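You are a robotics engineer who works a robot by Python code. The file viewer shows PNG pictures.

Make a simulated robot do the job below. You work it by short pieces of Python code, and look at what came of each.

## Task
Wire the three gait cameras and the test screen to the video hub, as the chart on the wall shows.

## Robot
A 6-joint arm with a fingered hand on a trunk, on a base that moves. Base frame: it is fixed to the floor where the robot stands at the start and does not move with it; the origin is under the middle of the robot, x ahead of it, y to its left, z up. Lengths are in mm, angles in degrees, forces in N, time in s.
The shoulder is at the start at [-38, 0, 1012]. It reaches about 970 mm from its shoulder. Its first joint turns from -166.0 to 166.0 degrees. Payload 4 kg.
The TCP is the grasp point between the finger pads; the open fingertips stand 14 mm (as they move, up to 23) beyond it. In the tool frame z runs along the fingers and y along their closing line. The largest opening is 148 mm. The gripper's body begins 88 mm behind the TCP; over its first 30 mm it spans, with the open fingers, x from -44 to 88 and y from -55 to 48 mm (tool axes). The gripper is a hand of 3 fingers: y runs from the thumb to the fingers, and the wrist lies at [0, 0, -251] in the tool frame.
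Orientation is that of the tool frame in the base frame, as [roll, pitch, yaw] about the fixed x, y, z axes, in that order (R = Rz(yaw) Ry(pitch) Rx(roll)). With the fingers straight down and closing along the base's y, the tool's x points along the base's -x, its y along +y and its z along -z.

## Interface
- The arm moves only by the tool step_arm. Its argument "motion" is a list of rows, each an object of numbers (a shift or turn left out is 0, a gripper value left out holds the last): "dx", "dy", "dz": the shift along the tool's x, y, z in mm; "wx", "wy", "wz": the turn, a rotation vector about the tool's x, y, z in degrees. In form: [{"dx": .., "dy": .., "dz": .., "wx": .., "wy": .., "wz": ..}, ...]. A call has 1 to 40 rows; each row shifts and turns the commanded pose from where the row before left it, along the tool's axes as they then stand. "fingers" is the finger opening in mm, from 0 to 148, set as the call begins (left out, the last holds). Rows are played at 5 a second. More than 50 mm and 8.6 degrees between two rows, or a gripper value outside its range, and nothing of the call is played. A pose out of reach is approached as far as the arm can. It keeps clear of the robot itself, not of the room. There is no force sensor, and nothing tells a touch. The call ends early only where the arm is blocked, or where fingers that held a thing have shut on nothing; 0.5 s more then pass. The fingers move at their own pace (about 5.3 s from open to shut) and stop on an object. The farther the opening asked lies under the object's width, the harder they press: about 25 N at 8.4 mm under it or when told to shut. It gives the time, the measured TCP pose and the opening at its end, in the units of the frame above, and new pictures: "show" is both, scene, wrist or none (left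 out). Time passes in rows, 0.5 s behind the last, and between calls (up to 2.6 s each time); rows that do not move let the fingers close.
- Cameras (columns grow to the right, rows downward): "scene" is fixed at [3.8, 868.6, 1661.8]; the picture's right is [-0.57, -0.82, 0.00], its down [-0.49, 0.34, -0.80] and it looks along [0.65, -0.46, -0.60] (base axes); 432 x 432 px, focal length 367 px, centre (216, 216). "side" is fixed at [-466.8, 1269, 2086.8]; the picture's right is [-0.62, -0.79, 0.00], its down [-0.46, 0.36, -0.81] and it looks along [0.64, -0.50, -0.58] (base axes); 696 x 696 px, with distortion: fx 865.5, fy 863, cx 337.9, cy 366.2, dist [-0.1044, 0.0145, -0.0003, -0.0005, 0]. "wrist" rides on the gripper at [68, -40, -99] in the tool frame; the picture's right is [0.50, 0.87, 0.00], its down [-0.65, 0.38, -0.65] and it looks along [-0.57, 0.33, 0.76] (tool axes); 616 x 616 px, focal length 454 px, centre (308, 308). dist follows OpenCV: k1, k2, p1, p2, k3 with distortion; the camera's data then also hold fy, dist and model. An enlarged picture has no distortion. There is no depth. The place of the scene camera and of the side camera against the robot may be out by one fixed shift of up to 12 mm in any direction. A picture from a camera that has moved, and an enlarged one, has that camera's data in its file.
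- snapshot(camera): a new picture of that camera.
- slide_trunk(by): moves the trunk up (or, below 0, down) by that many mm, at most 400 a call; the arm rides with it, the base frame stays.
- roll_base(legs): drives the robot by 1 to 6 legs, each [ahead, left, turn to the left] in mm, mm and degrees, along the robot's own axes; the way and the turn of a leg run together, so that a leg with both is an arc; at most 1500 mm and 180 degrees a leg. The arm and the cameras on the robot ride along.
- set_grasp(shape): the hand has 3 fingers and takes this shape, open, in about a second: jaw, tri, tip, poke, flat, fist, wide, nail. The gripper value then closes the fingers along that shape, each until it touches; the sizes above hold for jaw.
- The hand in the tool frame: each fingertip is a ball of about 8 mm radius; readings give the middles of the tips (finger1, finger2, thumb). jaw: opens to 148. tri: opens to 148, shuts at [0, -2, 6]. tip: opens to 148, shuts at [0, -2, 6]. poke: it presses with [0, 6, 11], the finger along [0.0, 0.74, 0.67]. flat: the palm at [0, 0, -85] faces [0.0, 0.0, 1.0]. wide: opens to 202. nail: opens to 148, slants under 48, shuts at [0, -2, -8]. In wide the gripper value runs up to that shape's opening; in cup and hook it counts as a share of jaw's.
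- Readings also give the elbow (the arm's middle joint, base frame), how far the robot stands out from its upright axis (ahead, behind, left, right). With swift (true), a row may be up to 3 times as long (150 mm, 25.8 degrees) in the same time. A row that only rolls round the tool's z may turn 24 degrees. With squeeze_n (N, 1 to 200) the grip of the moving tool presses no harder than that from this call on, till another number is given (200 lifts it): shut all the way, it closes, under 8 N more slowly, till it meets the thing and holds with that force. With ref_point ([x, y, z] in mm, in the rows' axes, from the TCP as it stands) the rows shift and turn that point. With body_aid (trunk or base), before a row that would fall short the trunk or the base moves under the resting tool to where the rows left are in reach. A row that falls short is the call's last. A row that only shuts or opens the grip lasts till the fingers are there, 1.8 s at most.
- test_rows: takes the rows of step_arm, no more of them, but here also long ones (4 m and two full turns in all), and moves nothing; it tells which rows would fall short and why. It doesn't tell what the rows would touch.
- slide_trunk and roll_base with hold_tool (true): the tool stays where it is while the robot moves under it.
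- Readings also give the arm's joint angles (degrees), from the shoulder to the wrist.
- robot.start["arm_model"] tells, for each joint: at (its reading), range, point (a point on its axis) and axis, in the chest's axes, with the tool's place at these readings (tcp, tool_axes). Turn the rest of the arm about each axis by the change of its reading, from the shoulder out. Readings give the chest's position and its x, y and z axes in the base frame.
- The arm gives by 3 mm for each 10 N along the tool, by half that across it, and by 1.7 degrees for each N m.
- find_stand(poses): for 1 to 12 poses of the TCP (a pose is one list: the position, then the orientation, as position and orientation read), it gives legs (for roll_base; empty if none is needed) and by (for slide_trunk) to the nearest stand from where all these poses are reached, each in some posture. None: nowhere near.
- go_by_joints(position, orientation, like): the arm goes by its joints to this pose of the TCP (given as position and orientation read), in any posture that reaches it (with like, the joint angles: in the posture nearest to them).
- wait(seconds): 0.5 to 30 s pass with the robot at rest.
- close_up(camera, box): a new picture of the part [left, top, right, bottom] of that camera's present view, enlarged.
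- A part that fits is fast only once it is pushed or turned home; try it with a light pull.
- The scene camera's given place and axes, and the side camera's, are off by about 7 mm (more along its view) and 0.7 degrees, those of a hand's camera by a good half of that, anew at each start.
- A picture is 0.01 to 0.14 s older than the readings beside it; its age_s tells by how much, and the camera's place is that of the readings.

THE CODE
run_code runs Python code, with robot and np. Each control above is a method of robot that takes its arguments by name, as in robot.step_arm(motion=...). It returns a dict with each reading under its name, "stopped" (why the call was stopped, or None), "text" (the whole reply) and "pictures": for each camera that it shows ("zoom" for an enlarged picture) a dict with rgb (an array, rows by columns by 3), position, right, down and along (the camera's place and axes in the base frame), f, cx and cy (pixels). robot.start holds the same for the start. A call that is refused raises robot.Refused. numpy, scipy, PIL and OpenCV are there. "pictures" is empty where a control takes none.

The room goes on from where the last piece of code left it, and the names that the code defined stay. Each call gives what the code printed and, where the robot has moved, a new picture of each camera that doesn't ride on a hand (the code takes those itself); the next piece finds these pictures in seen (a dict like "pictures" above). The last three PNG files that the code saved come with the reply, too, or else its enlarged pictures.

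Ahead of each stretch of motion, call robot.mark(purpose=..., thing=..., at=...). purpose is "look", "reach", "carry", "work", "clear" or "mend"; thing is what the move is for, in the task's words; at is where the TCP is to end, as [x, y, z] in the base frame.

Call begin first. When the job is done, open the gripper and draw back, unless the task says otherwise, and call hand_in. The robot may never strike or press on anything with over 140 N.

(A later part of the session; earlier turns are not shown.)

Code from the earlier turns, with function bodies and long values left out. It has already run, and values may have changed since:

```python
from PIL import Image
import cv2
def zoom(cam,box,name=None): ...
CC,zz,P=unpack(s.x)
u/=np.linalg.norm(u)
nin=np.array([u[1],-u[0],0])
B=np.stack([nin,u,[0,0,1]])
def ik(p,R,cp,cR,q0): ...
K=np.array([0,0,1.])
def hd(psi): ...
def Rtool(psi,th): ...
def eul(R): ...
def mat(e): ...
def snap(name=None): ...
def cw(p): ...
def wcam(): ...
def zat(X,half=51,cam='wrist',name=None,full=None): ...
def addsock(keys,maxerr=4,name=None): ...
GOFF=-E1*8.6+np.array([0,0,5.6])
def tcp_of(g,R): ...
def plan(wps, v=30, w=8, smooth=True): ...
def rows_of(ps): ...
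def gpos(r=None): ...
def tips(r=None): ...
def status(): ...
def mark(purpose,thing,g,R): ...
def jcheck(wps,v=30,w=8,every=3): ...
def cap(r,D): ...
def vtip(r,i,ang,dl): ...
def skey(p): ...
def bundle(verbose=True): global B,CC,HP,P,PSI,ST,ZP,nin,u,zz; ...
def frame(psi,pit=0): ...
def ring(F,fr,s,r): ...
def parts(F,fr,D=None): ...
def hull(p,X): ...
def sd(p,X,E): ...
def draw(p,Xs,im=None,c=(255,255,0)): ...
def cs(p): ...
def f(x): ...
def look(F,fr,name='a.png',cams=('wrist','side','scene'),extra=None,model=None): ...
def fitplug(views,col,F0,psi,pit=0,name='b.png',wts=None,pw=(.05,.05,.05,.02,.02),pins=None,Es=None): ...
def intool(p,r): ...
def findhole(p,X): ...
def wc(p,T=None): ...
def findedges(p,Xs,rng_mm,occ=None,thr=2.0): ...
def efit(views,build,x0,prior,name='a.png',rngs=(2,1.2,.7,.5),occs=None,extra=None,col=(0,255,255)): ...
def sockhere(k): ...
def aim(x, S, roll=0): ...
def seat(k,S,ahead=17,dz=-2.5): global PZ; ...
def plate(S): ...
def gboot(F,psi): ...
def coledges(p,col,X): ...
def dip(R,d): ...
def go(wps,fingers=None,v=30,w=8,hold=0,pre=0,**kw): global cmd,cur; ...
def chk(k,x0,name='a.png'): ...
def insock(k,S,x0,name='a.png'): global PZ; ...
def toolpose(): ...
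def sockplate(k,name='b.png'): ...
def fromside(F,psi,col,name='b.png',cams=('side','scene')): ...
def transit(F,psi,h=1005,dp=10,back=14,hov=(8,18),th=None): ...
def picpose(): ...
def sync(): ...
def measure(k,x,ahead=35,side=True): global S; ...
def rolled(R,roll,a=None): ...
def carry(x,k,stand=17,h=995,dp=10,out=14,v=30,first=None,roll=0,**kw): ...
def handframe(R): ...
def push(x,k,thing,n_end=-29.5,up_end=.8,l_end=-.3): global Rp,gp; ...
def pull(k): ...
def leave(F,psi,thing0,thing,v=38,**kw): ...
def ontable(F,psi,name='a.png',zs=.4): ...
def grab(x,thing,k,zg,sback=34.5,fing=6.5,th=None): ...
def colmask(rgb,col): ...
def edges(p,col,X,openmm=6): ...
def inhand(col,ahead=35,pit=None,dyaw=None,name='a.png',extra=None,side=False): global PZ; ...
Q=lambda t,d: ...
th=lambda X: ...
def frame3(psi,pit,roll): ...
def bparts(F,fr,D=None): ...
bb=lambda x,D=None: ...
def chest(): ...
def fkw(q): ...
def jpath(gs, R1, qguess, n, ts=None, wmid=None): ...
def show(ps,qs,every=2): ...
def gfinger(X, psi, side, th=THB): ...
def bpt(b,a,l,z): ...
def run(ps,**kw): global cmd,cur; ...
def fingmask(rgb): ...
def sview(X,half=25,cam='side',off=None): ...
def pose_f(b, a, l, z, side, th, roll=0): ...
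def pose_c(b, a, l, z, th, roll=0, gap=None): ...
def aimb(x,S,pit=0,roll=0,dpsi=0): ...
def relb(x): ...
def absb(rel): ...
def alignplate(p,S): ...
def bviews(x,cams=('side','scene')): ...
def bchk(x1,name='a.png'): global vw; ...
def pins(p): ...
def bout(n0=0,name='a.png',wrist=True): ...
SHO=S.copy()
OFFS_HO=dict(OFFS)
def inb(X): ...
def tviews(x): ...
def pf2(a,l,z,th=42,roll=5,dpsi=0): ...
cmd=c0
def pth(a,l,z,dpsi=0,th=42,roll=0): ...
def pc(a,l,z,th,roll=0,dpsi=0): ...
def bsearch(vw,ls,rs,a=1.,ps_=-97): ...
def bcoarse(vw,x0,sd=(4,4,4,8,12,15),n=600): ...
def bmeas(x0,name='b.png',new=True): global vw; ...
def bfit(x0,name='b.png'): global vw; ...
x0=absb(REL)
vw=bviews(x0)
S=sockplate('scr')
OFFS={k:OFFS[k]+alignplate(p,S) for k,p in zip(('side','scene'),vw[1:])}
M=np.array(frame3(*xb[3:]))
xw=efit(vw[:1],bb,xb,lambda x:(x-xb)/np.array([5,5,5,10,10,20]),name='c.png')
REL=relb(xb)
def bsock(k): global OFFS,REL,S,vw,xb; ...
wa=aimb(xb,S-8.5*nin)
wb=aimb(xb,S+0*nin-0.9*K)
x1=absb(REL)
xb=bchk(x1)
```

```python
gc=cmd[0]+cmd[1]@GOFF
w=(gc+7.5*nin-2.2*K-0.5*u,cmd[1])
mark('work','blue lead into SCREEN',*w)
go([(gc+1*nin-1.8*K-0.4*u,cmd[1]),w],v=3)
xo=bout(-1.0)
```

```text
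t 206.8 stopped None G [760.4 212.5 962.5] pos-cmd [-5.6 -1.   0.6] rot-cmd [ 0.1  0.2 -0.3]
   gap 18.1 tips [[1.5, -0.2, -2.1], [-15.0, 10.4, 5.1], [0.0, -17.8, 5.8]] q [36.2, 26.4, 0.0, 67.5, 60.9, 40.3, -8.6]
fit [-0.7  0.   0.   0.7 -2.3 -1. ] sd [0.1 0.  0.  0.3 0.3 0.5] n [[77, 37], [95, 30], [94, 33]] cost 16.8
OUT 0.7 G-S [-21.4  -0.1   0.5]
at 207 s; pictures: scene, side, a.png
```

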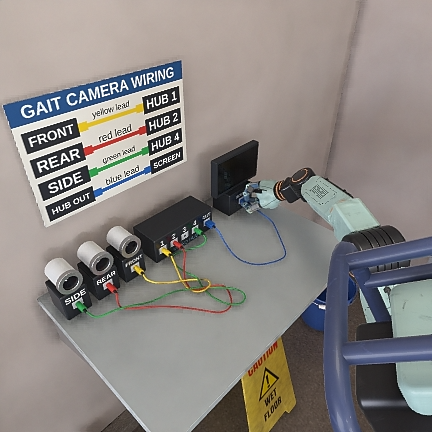

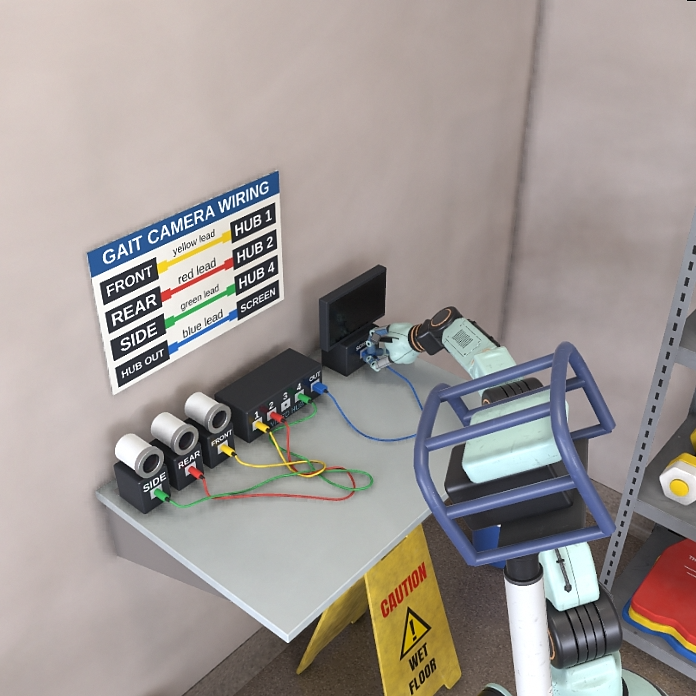

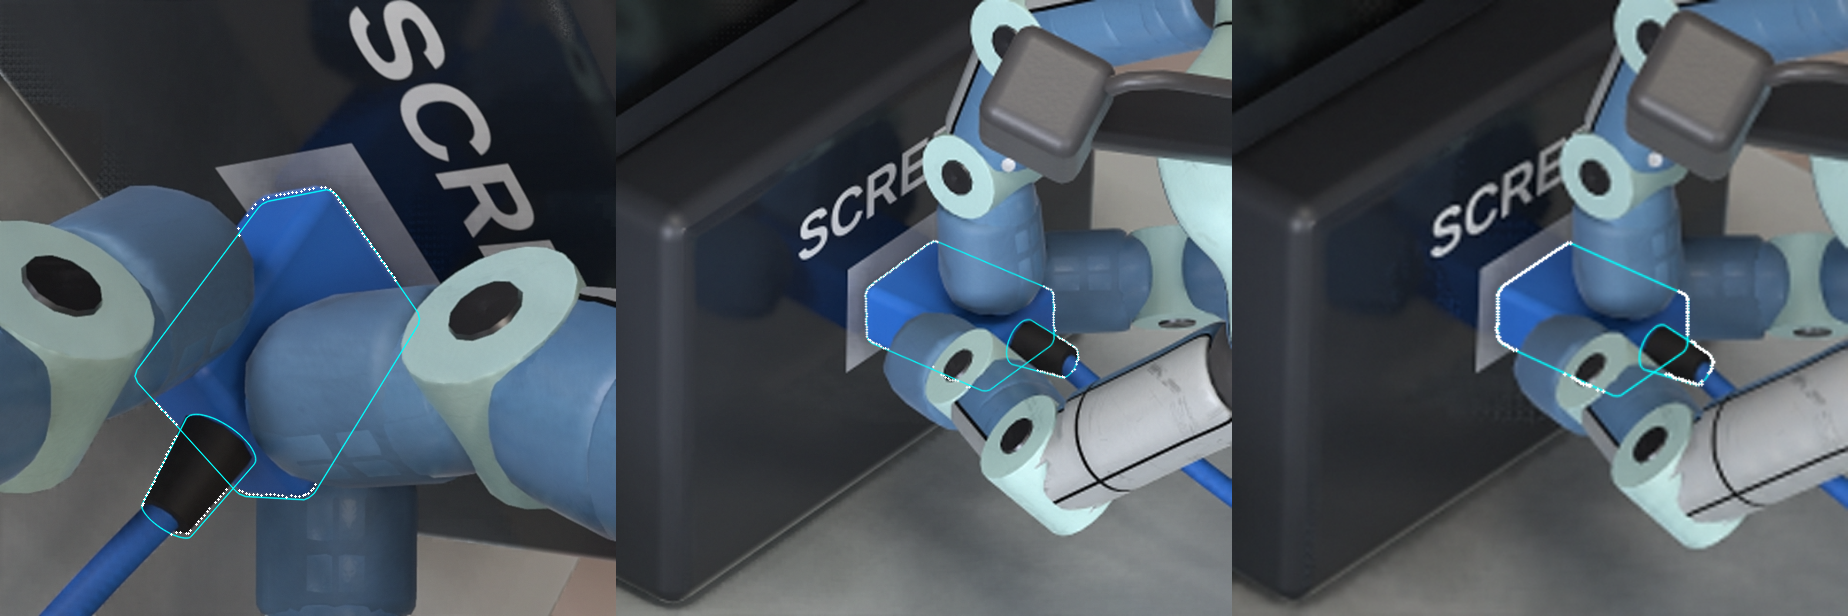

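```python
gc=cmd[0]+cmd[1]@GOFF
w=(gc+2.5*nin-1.3*K+0.2*u,cmd[1])
mark('work','blue lead into SCREEN',*w)
go([w],v=3)
xo=bout(-.4,'a.png',wrist=False)
if -xo[0]<0.8:
    w=(w[0]-12*nin+3.3*K,cmd[1]);mark('work','blue lead, light pull',*w)
    go([w],v=5)
    xo=bout(-.4,'b.png',wrist=False)
```

```text
t 207.3 stopped None G [761.4 212.9 961.7] pos-cmd [-7.  -1.3  1.1] rot-cmd [ 0.1  0.2 -0.3]
   gap 18.2 tips [[0.4, 0.5, -1.6], [-15.0, 10.4, 5.1], [0.0, -17.8, 5.8]] q [36.1, 26.6, 0.0, 67.3, 60.8, 40.2, -8.4]
fit [-0.4  0.  -0.  -0.5 -1.  -0.5] sd [0.1 0.  0.  0.4 0.3 0.6] n [[92, 29], [94, 31]] cost 7.1
OUT 0.4 G-S [-20.4   0.1  -0.3]
t 208.3 stopped None G [759.7 212.7 963. ] pos-cmd [ 3.   0.9 -0.9] rot-cmd [ 0.2 -0.1 -0.5]
   gap 16.3 tips [[1.2, 1.6, -1.5], [-14.8, 11.2, 6.1], [0.3, -16.0, 5.8]] q [36.4, 25.5, 0.0, 69.0, 62.2, 39.9, -9.9]
fit [-0.3 -0.   0.  -0.4 -1.4 -0.5] sd [0.1 0.  0.  0.4 0.3 0.6] n [[93, 26], [100, 31]] cost 7.2
OUT 0.3 G-S [-22.1   0.3   1. ]
at 208 s; pictures: scene, side, a.png, b.png
```

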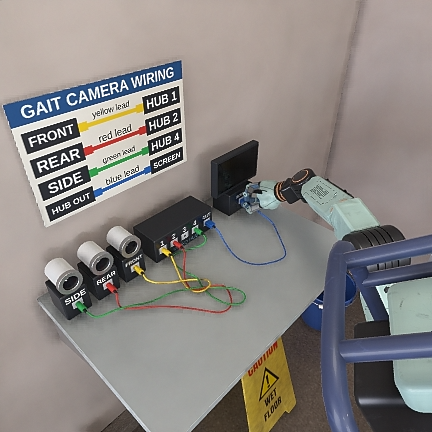

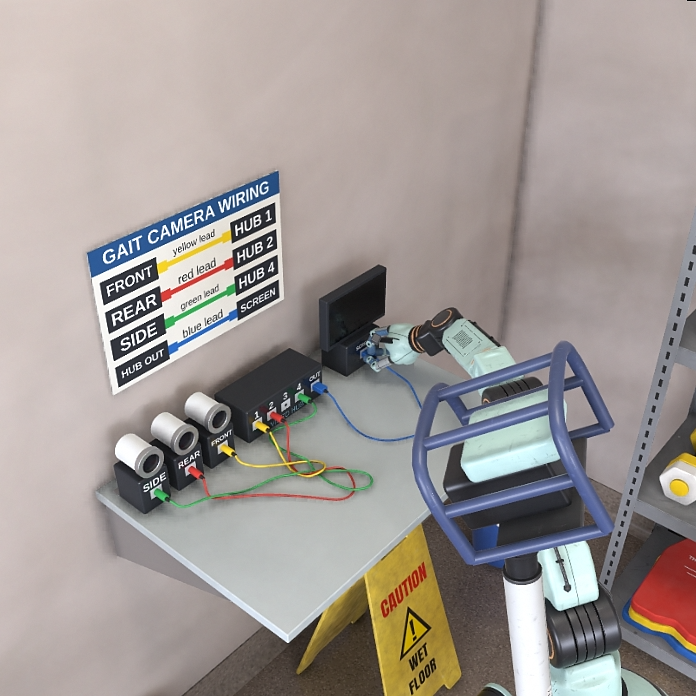

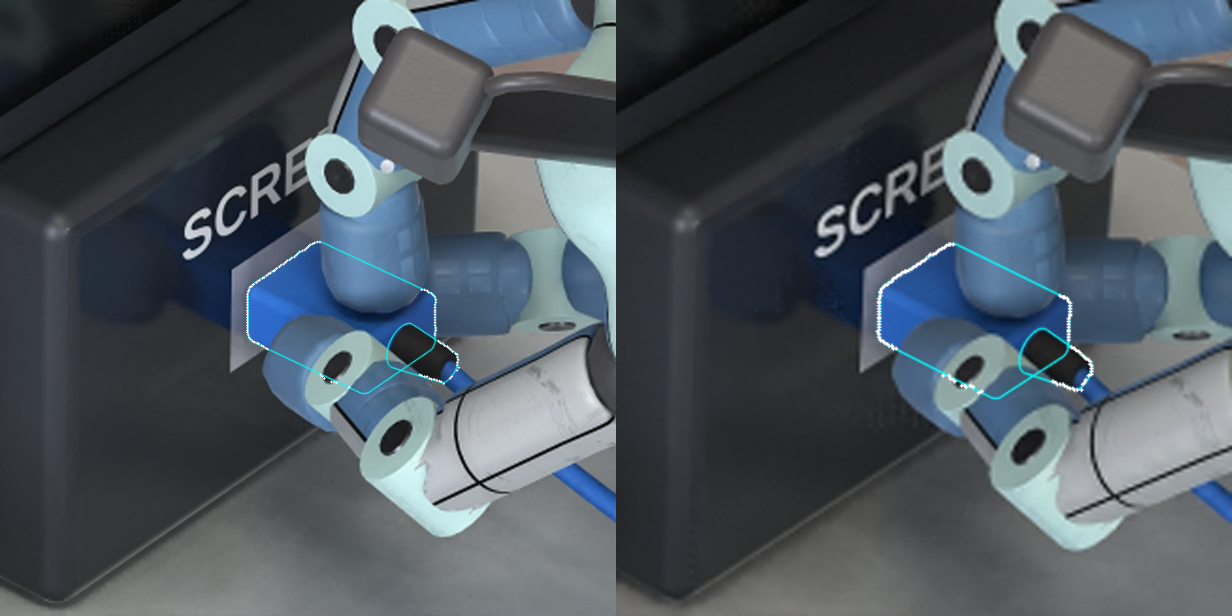

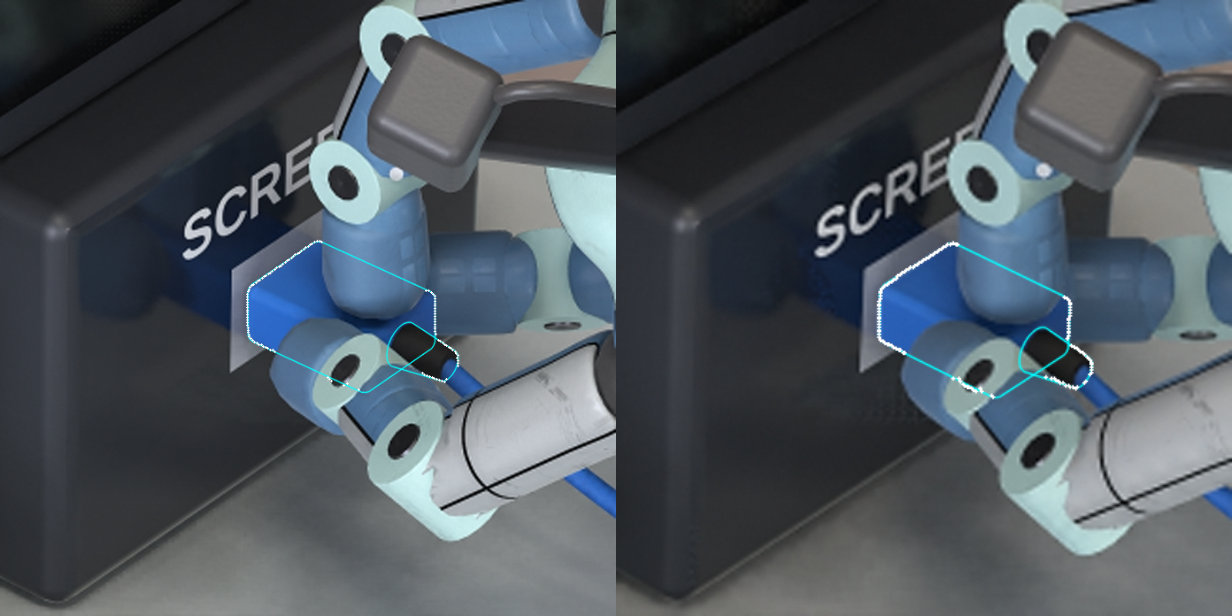

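```python
SSC=S.copy();OFFS_SC=dict(OFFS)
S=SHO;OFFS=OFFS_HO;xo=bout(-.4,'a.png',wrist=False)
S=SSC;OFFS=OFFS_SC
def sheet(name):
    ims=[]
    for k in ['side','rear','front','scr','h1','h2','h4','ho']:
        p=zat(P[k]-10*nin+6*K,half=20,cam='side');ims.append(cv2.resize(p['rgb'],(450,450),interpolation=cv2.INTER_AREA))
    Image.fromarray(np.vstack([np.hstack(ims[:4]),np.hstack(ims[4:])])).save(name)
sheet('b.png')
z=zoom('side',[80,160,450,530],'c.png')
```

```text
fit [-0.7  0.  -0.  -1.8 -0.2 -0.1] sd [0.1 0.  0.  0.3 0.3 0.4] n [[186, 32], [187, 31]] cost 7.7
OUT 0.7 G-S [ -21.9 -167.1    1.2]
at 208 s; pictures: a.png, b.png, c.png
```

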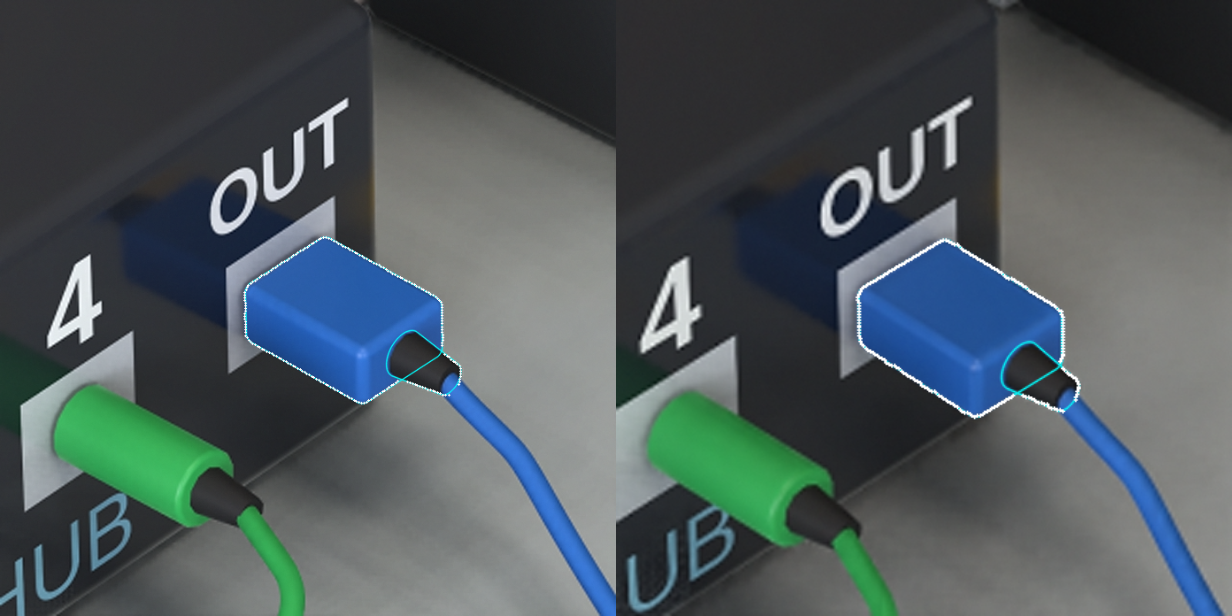

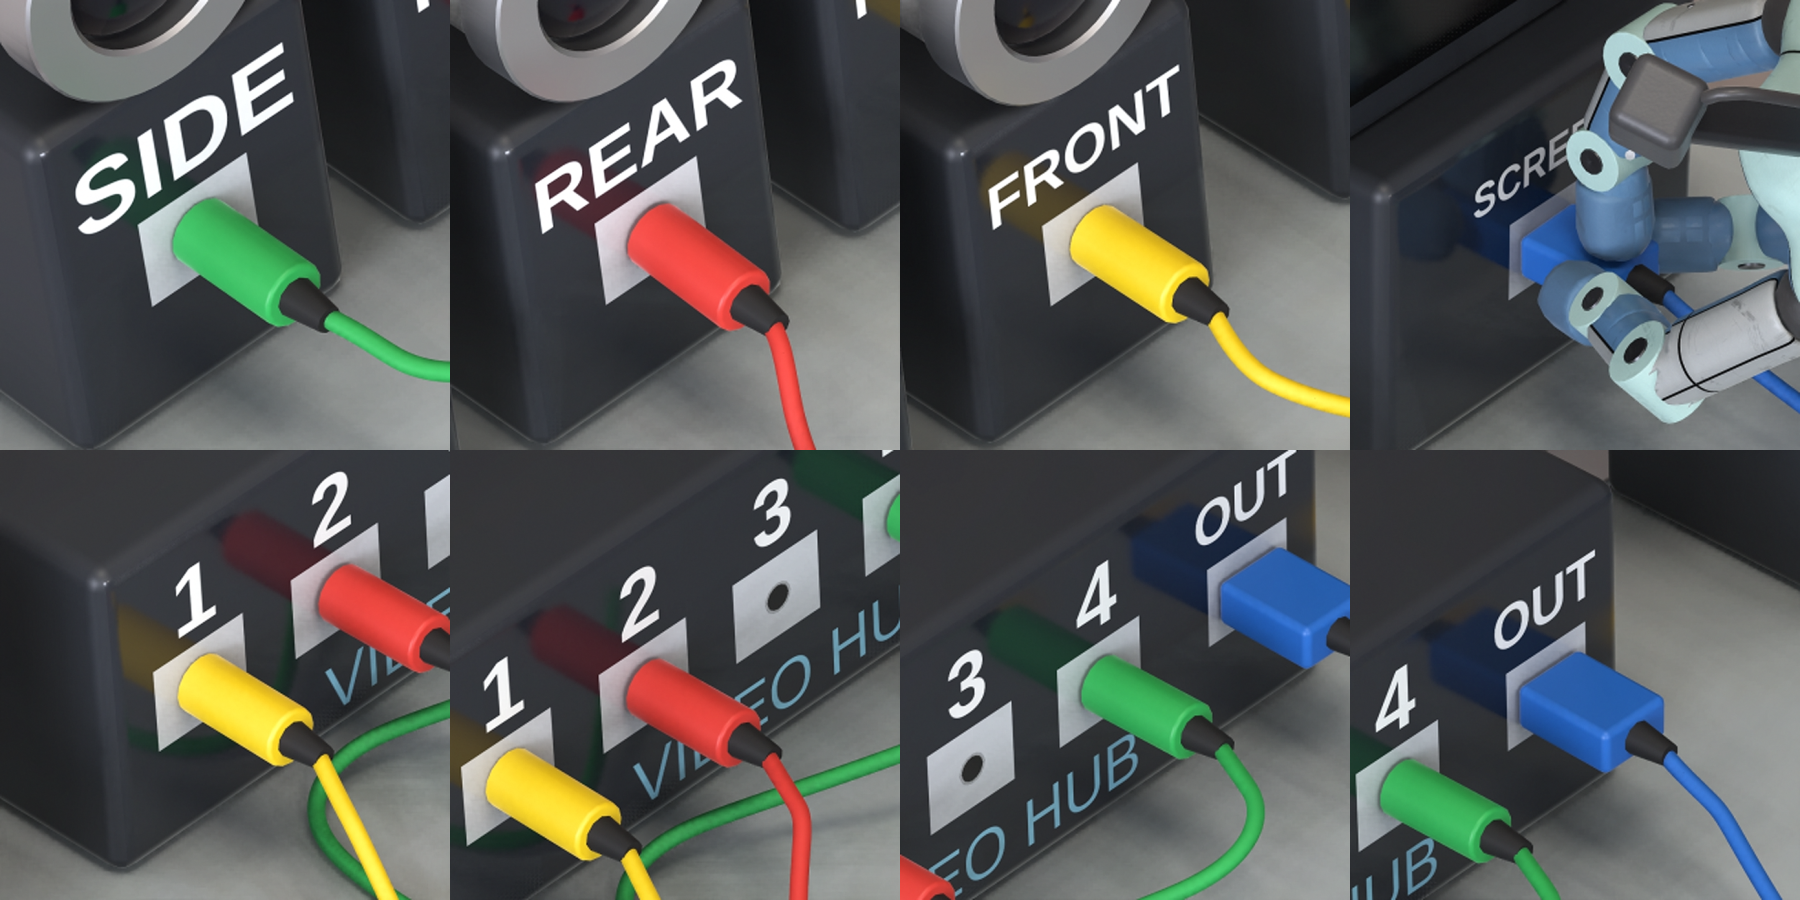

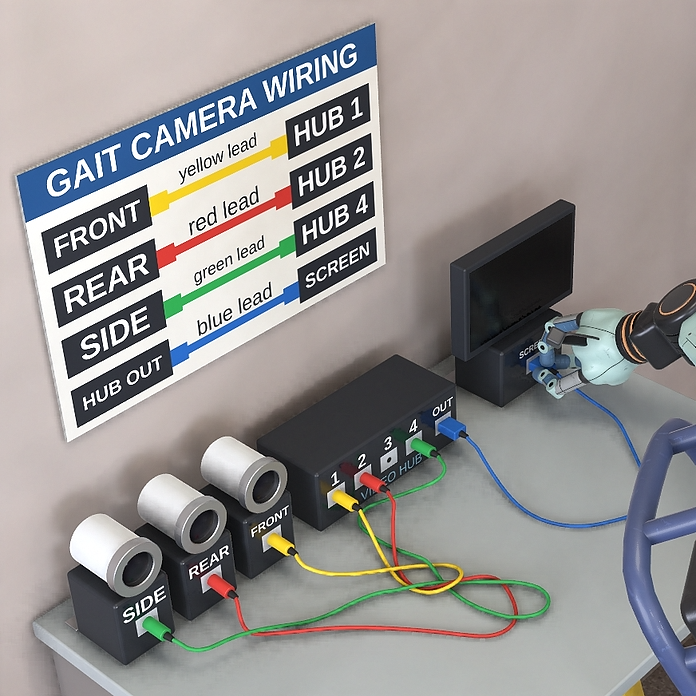

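```python
gc=cmd[0]+cmd[1]@GOFF;Rc=cmd[1].copy()
offs=[(0,0),(0,0),(3,3),(11,11),(27,26),(50,48),(75,72),(100,96),(118,113),(125,120)]
ps=[(tcp_of(gc-a*nin+b*K,Rc),Rc) for a,b in offs]
mark('clear','blue lead',gc-125*nin+120*K,Rc)
run(ps,fingers=50)
xo=bout(-.4,'a.png',wrist=False)
sheet('b.png')
z=zoom('scene',[30,60,350,380],'c.png')
```

```text
t 211.6 stopped None G [ 633.9  187.4 1083.3] pos-cmd [-0.2 -0.2 -0.6] rot-cmd [ 0.  -0.1 -0.3]
   gap 50.2 tips [[29.1, 17.1, 5.9], [-29.0, 15.8, 6.4], [0.0, -33.6, 5.7]] q [48.6, 7.9, 0.0, 79.5, 61.6, 54.1, -9.4]
fit [-0.5 -0.   0.  -0.6 -1.1 -1. ] sd [0.1 0.  0.  0.3 0.3 0.4] n [[185, 33], [185, 35]] cost 8.2
OUT 0.5 G-S [-150.5   -0.2  121.3]
at 212 s; pictures: scene, side, a.png, b.png, c.png
```

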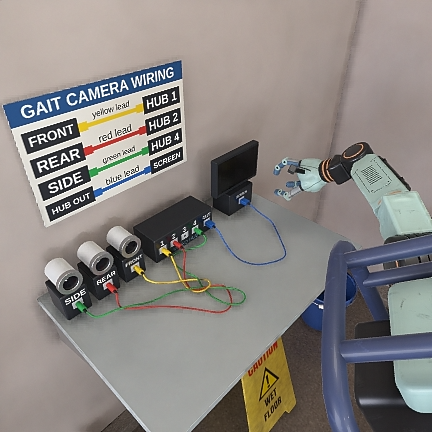

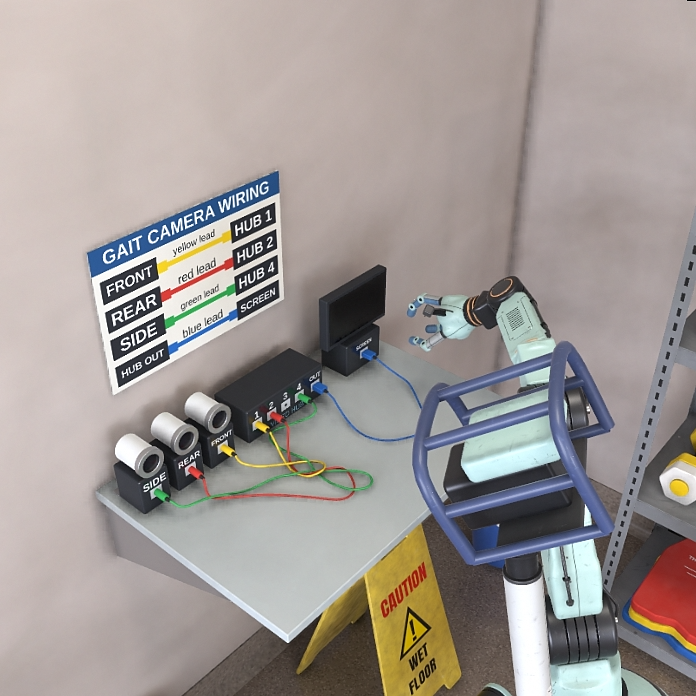

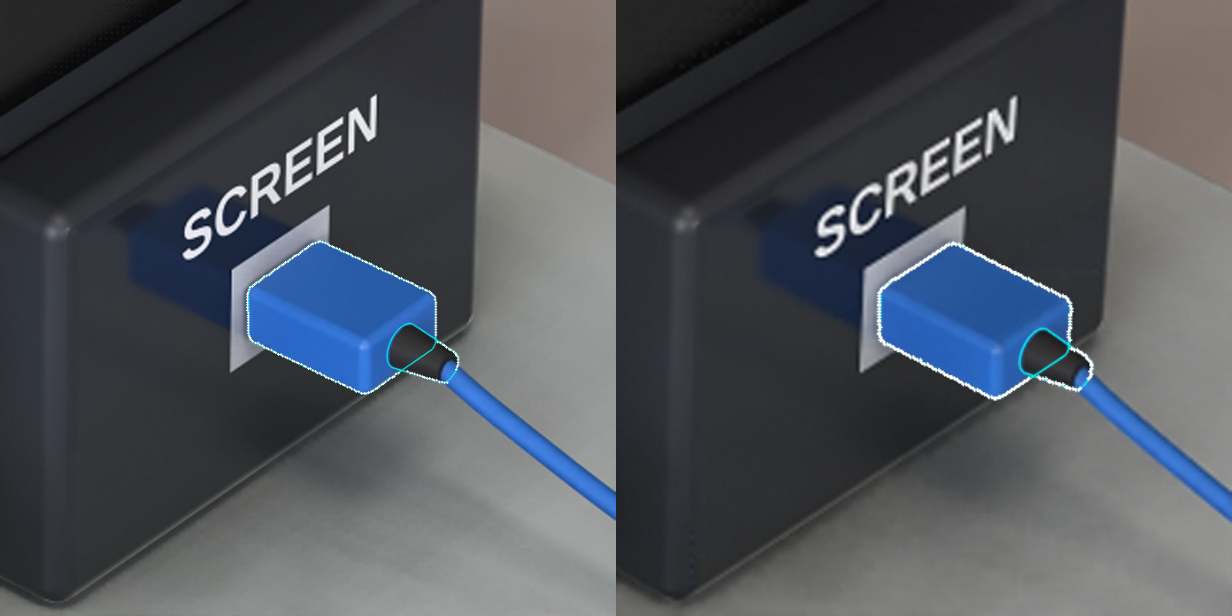

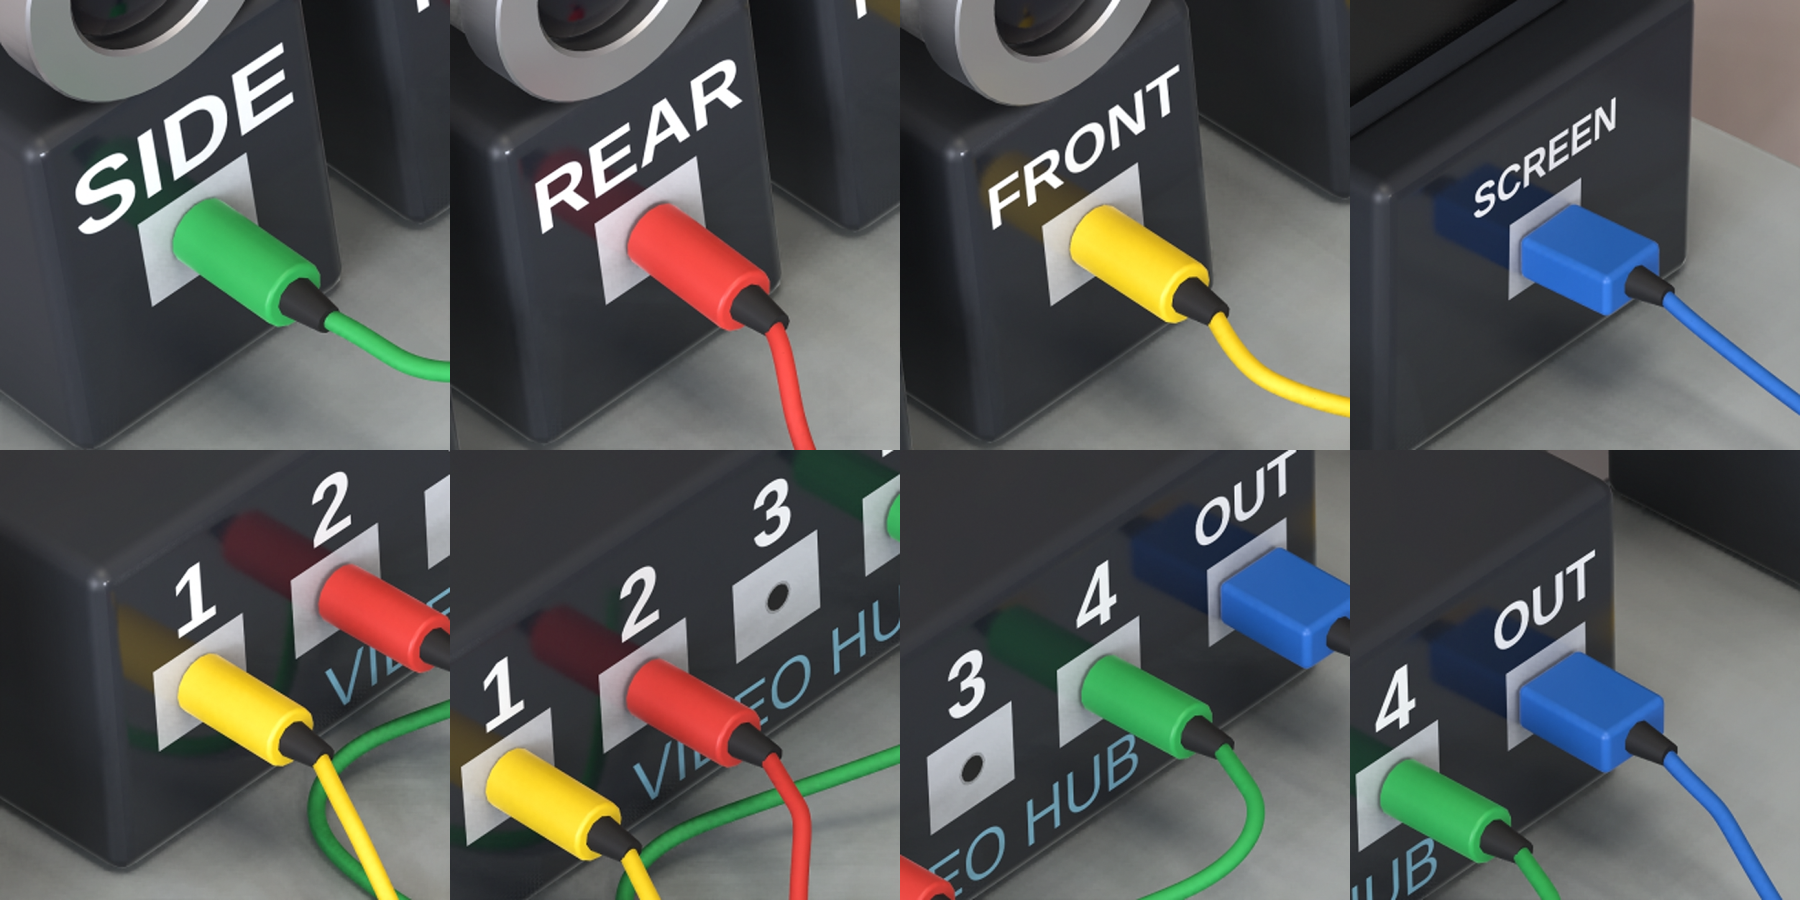

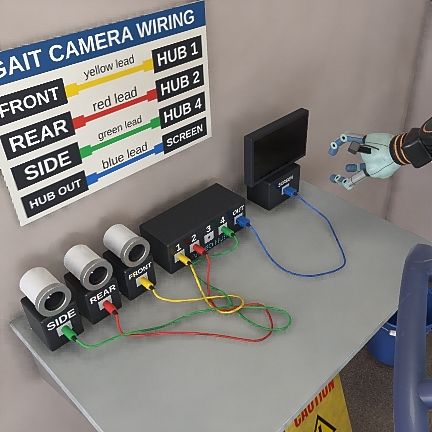

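Request:
hand_in()

```text
Handed in.
```

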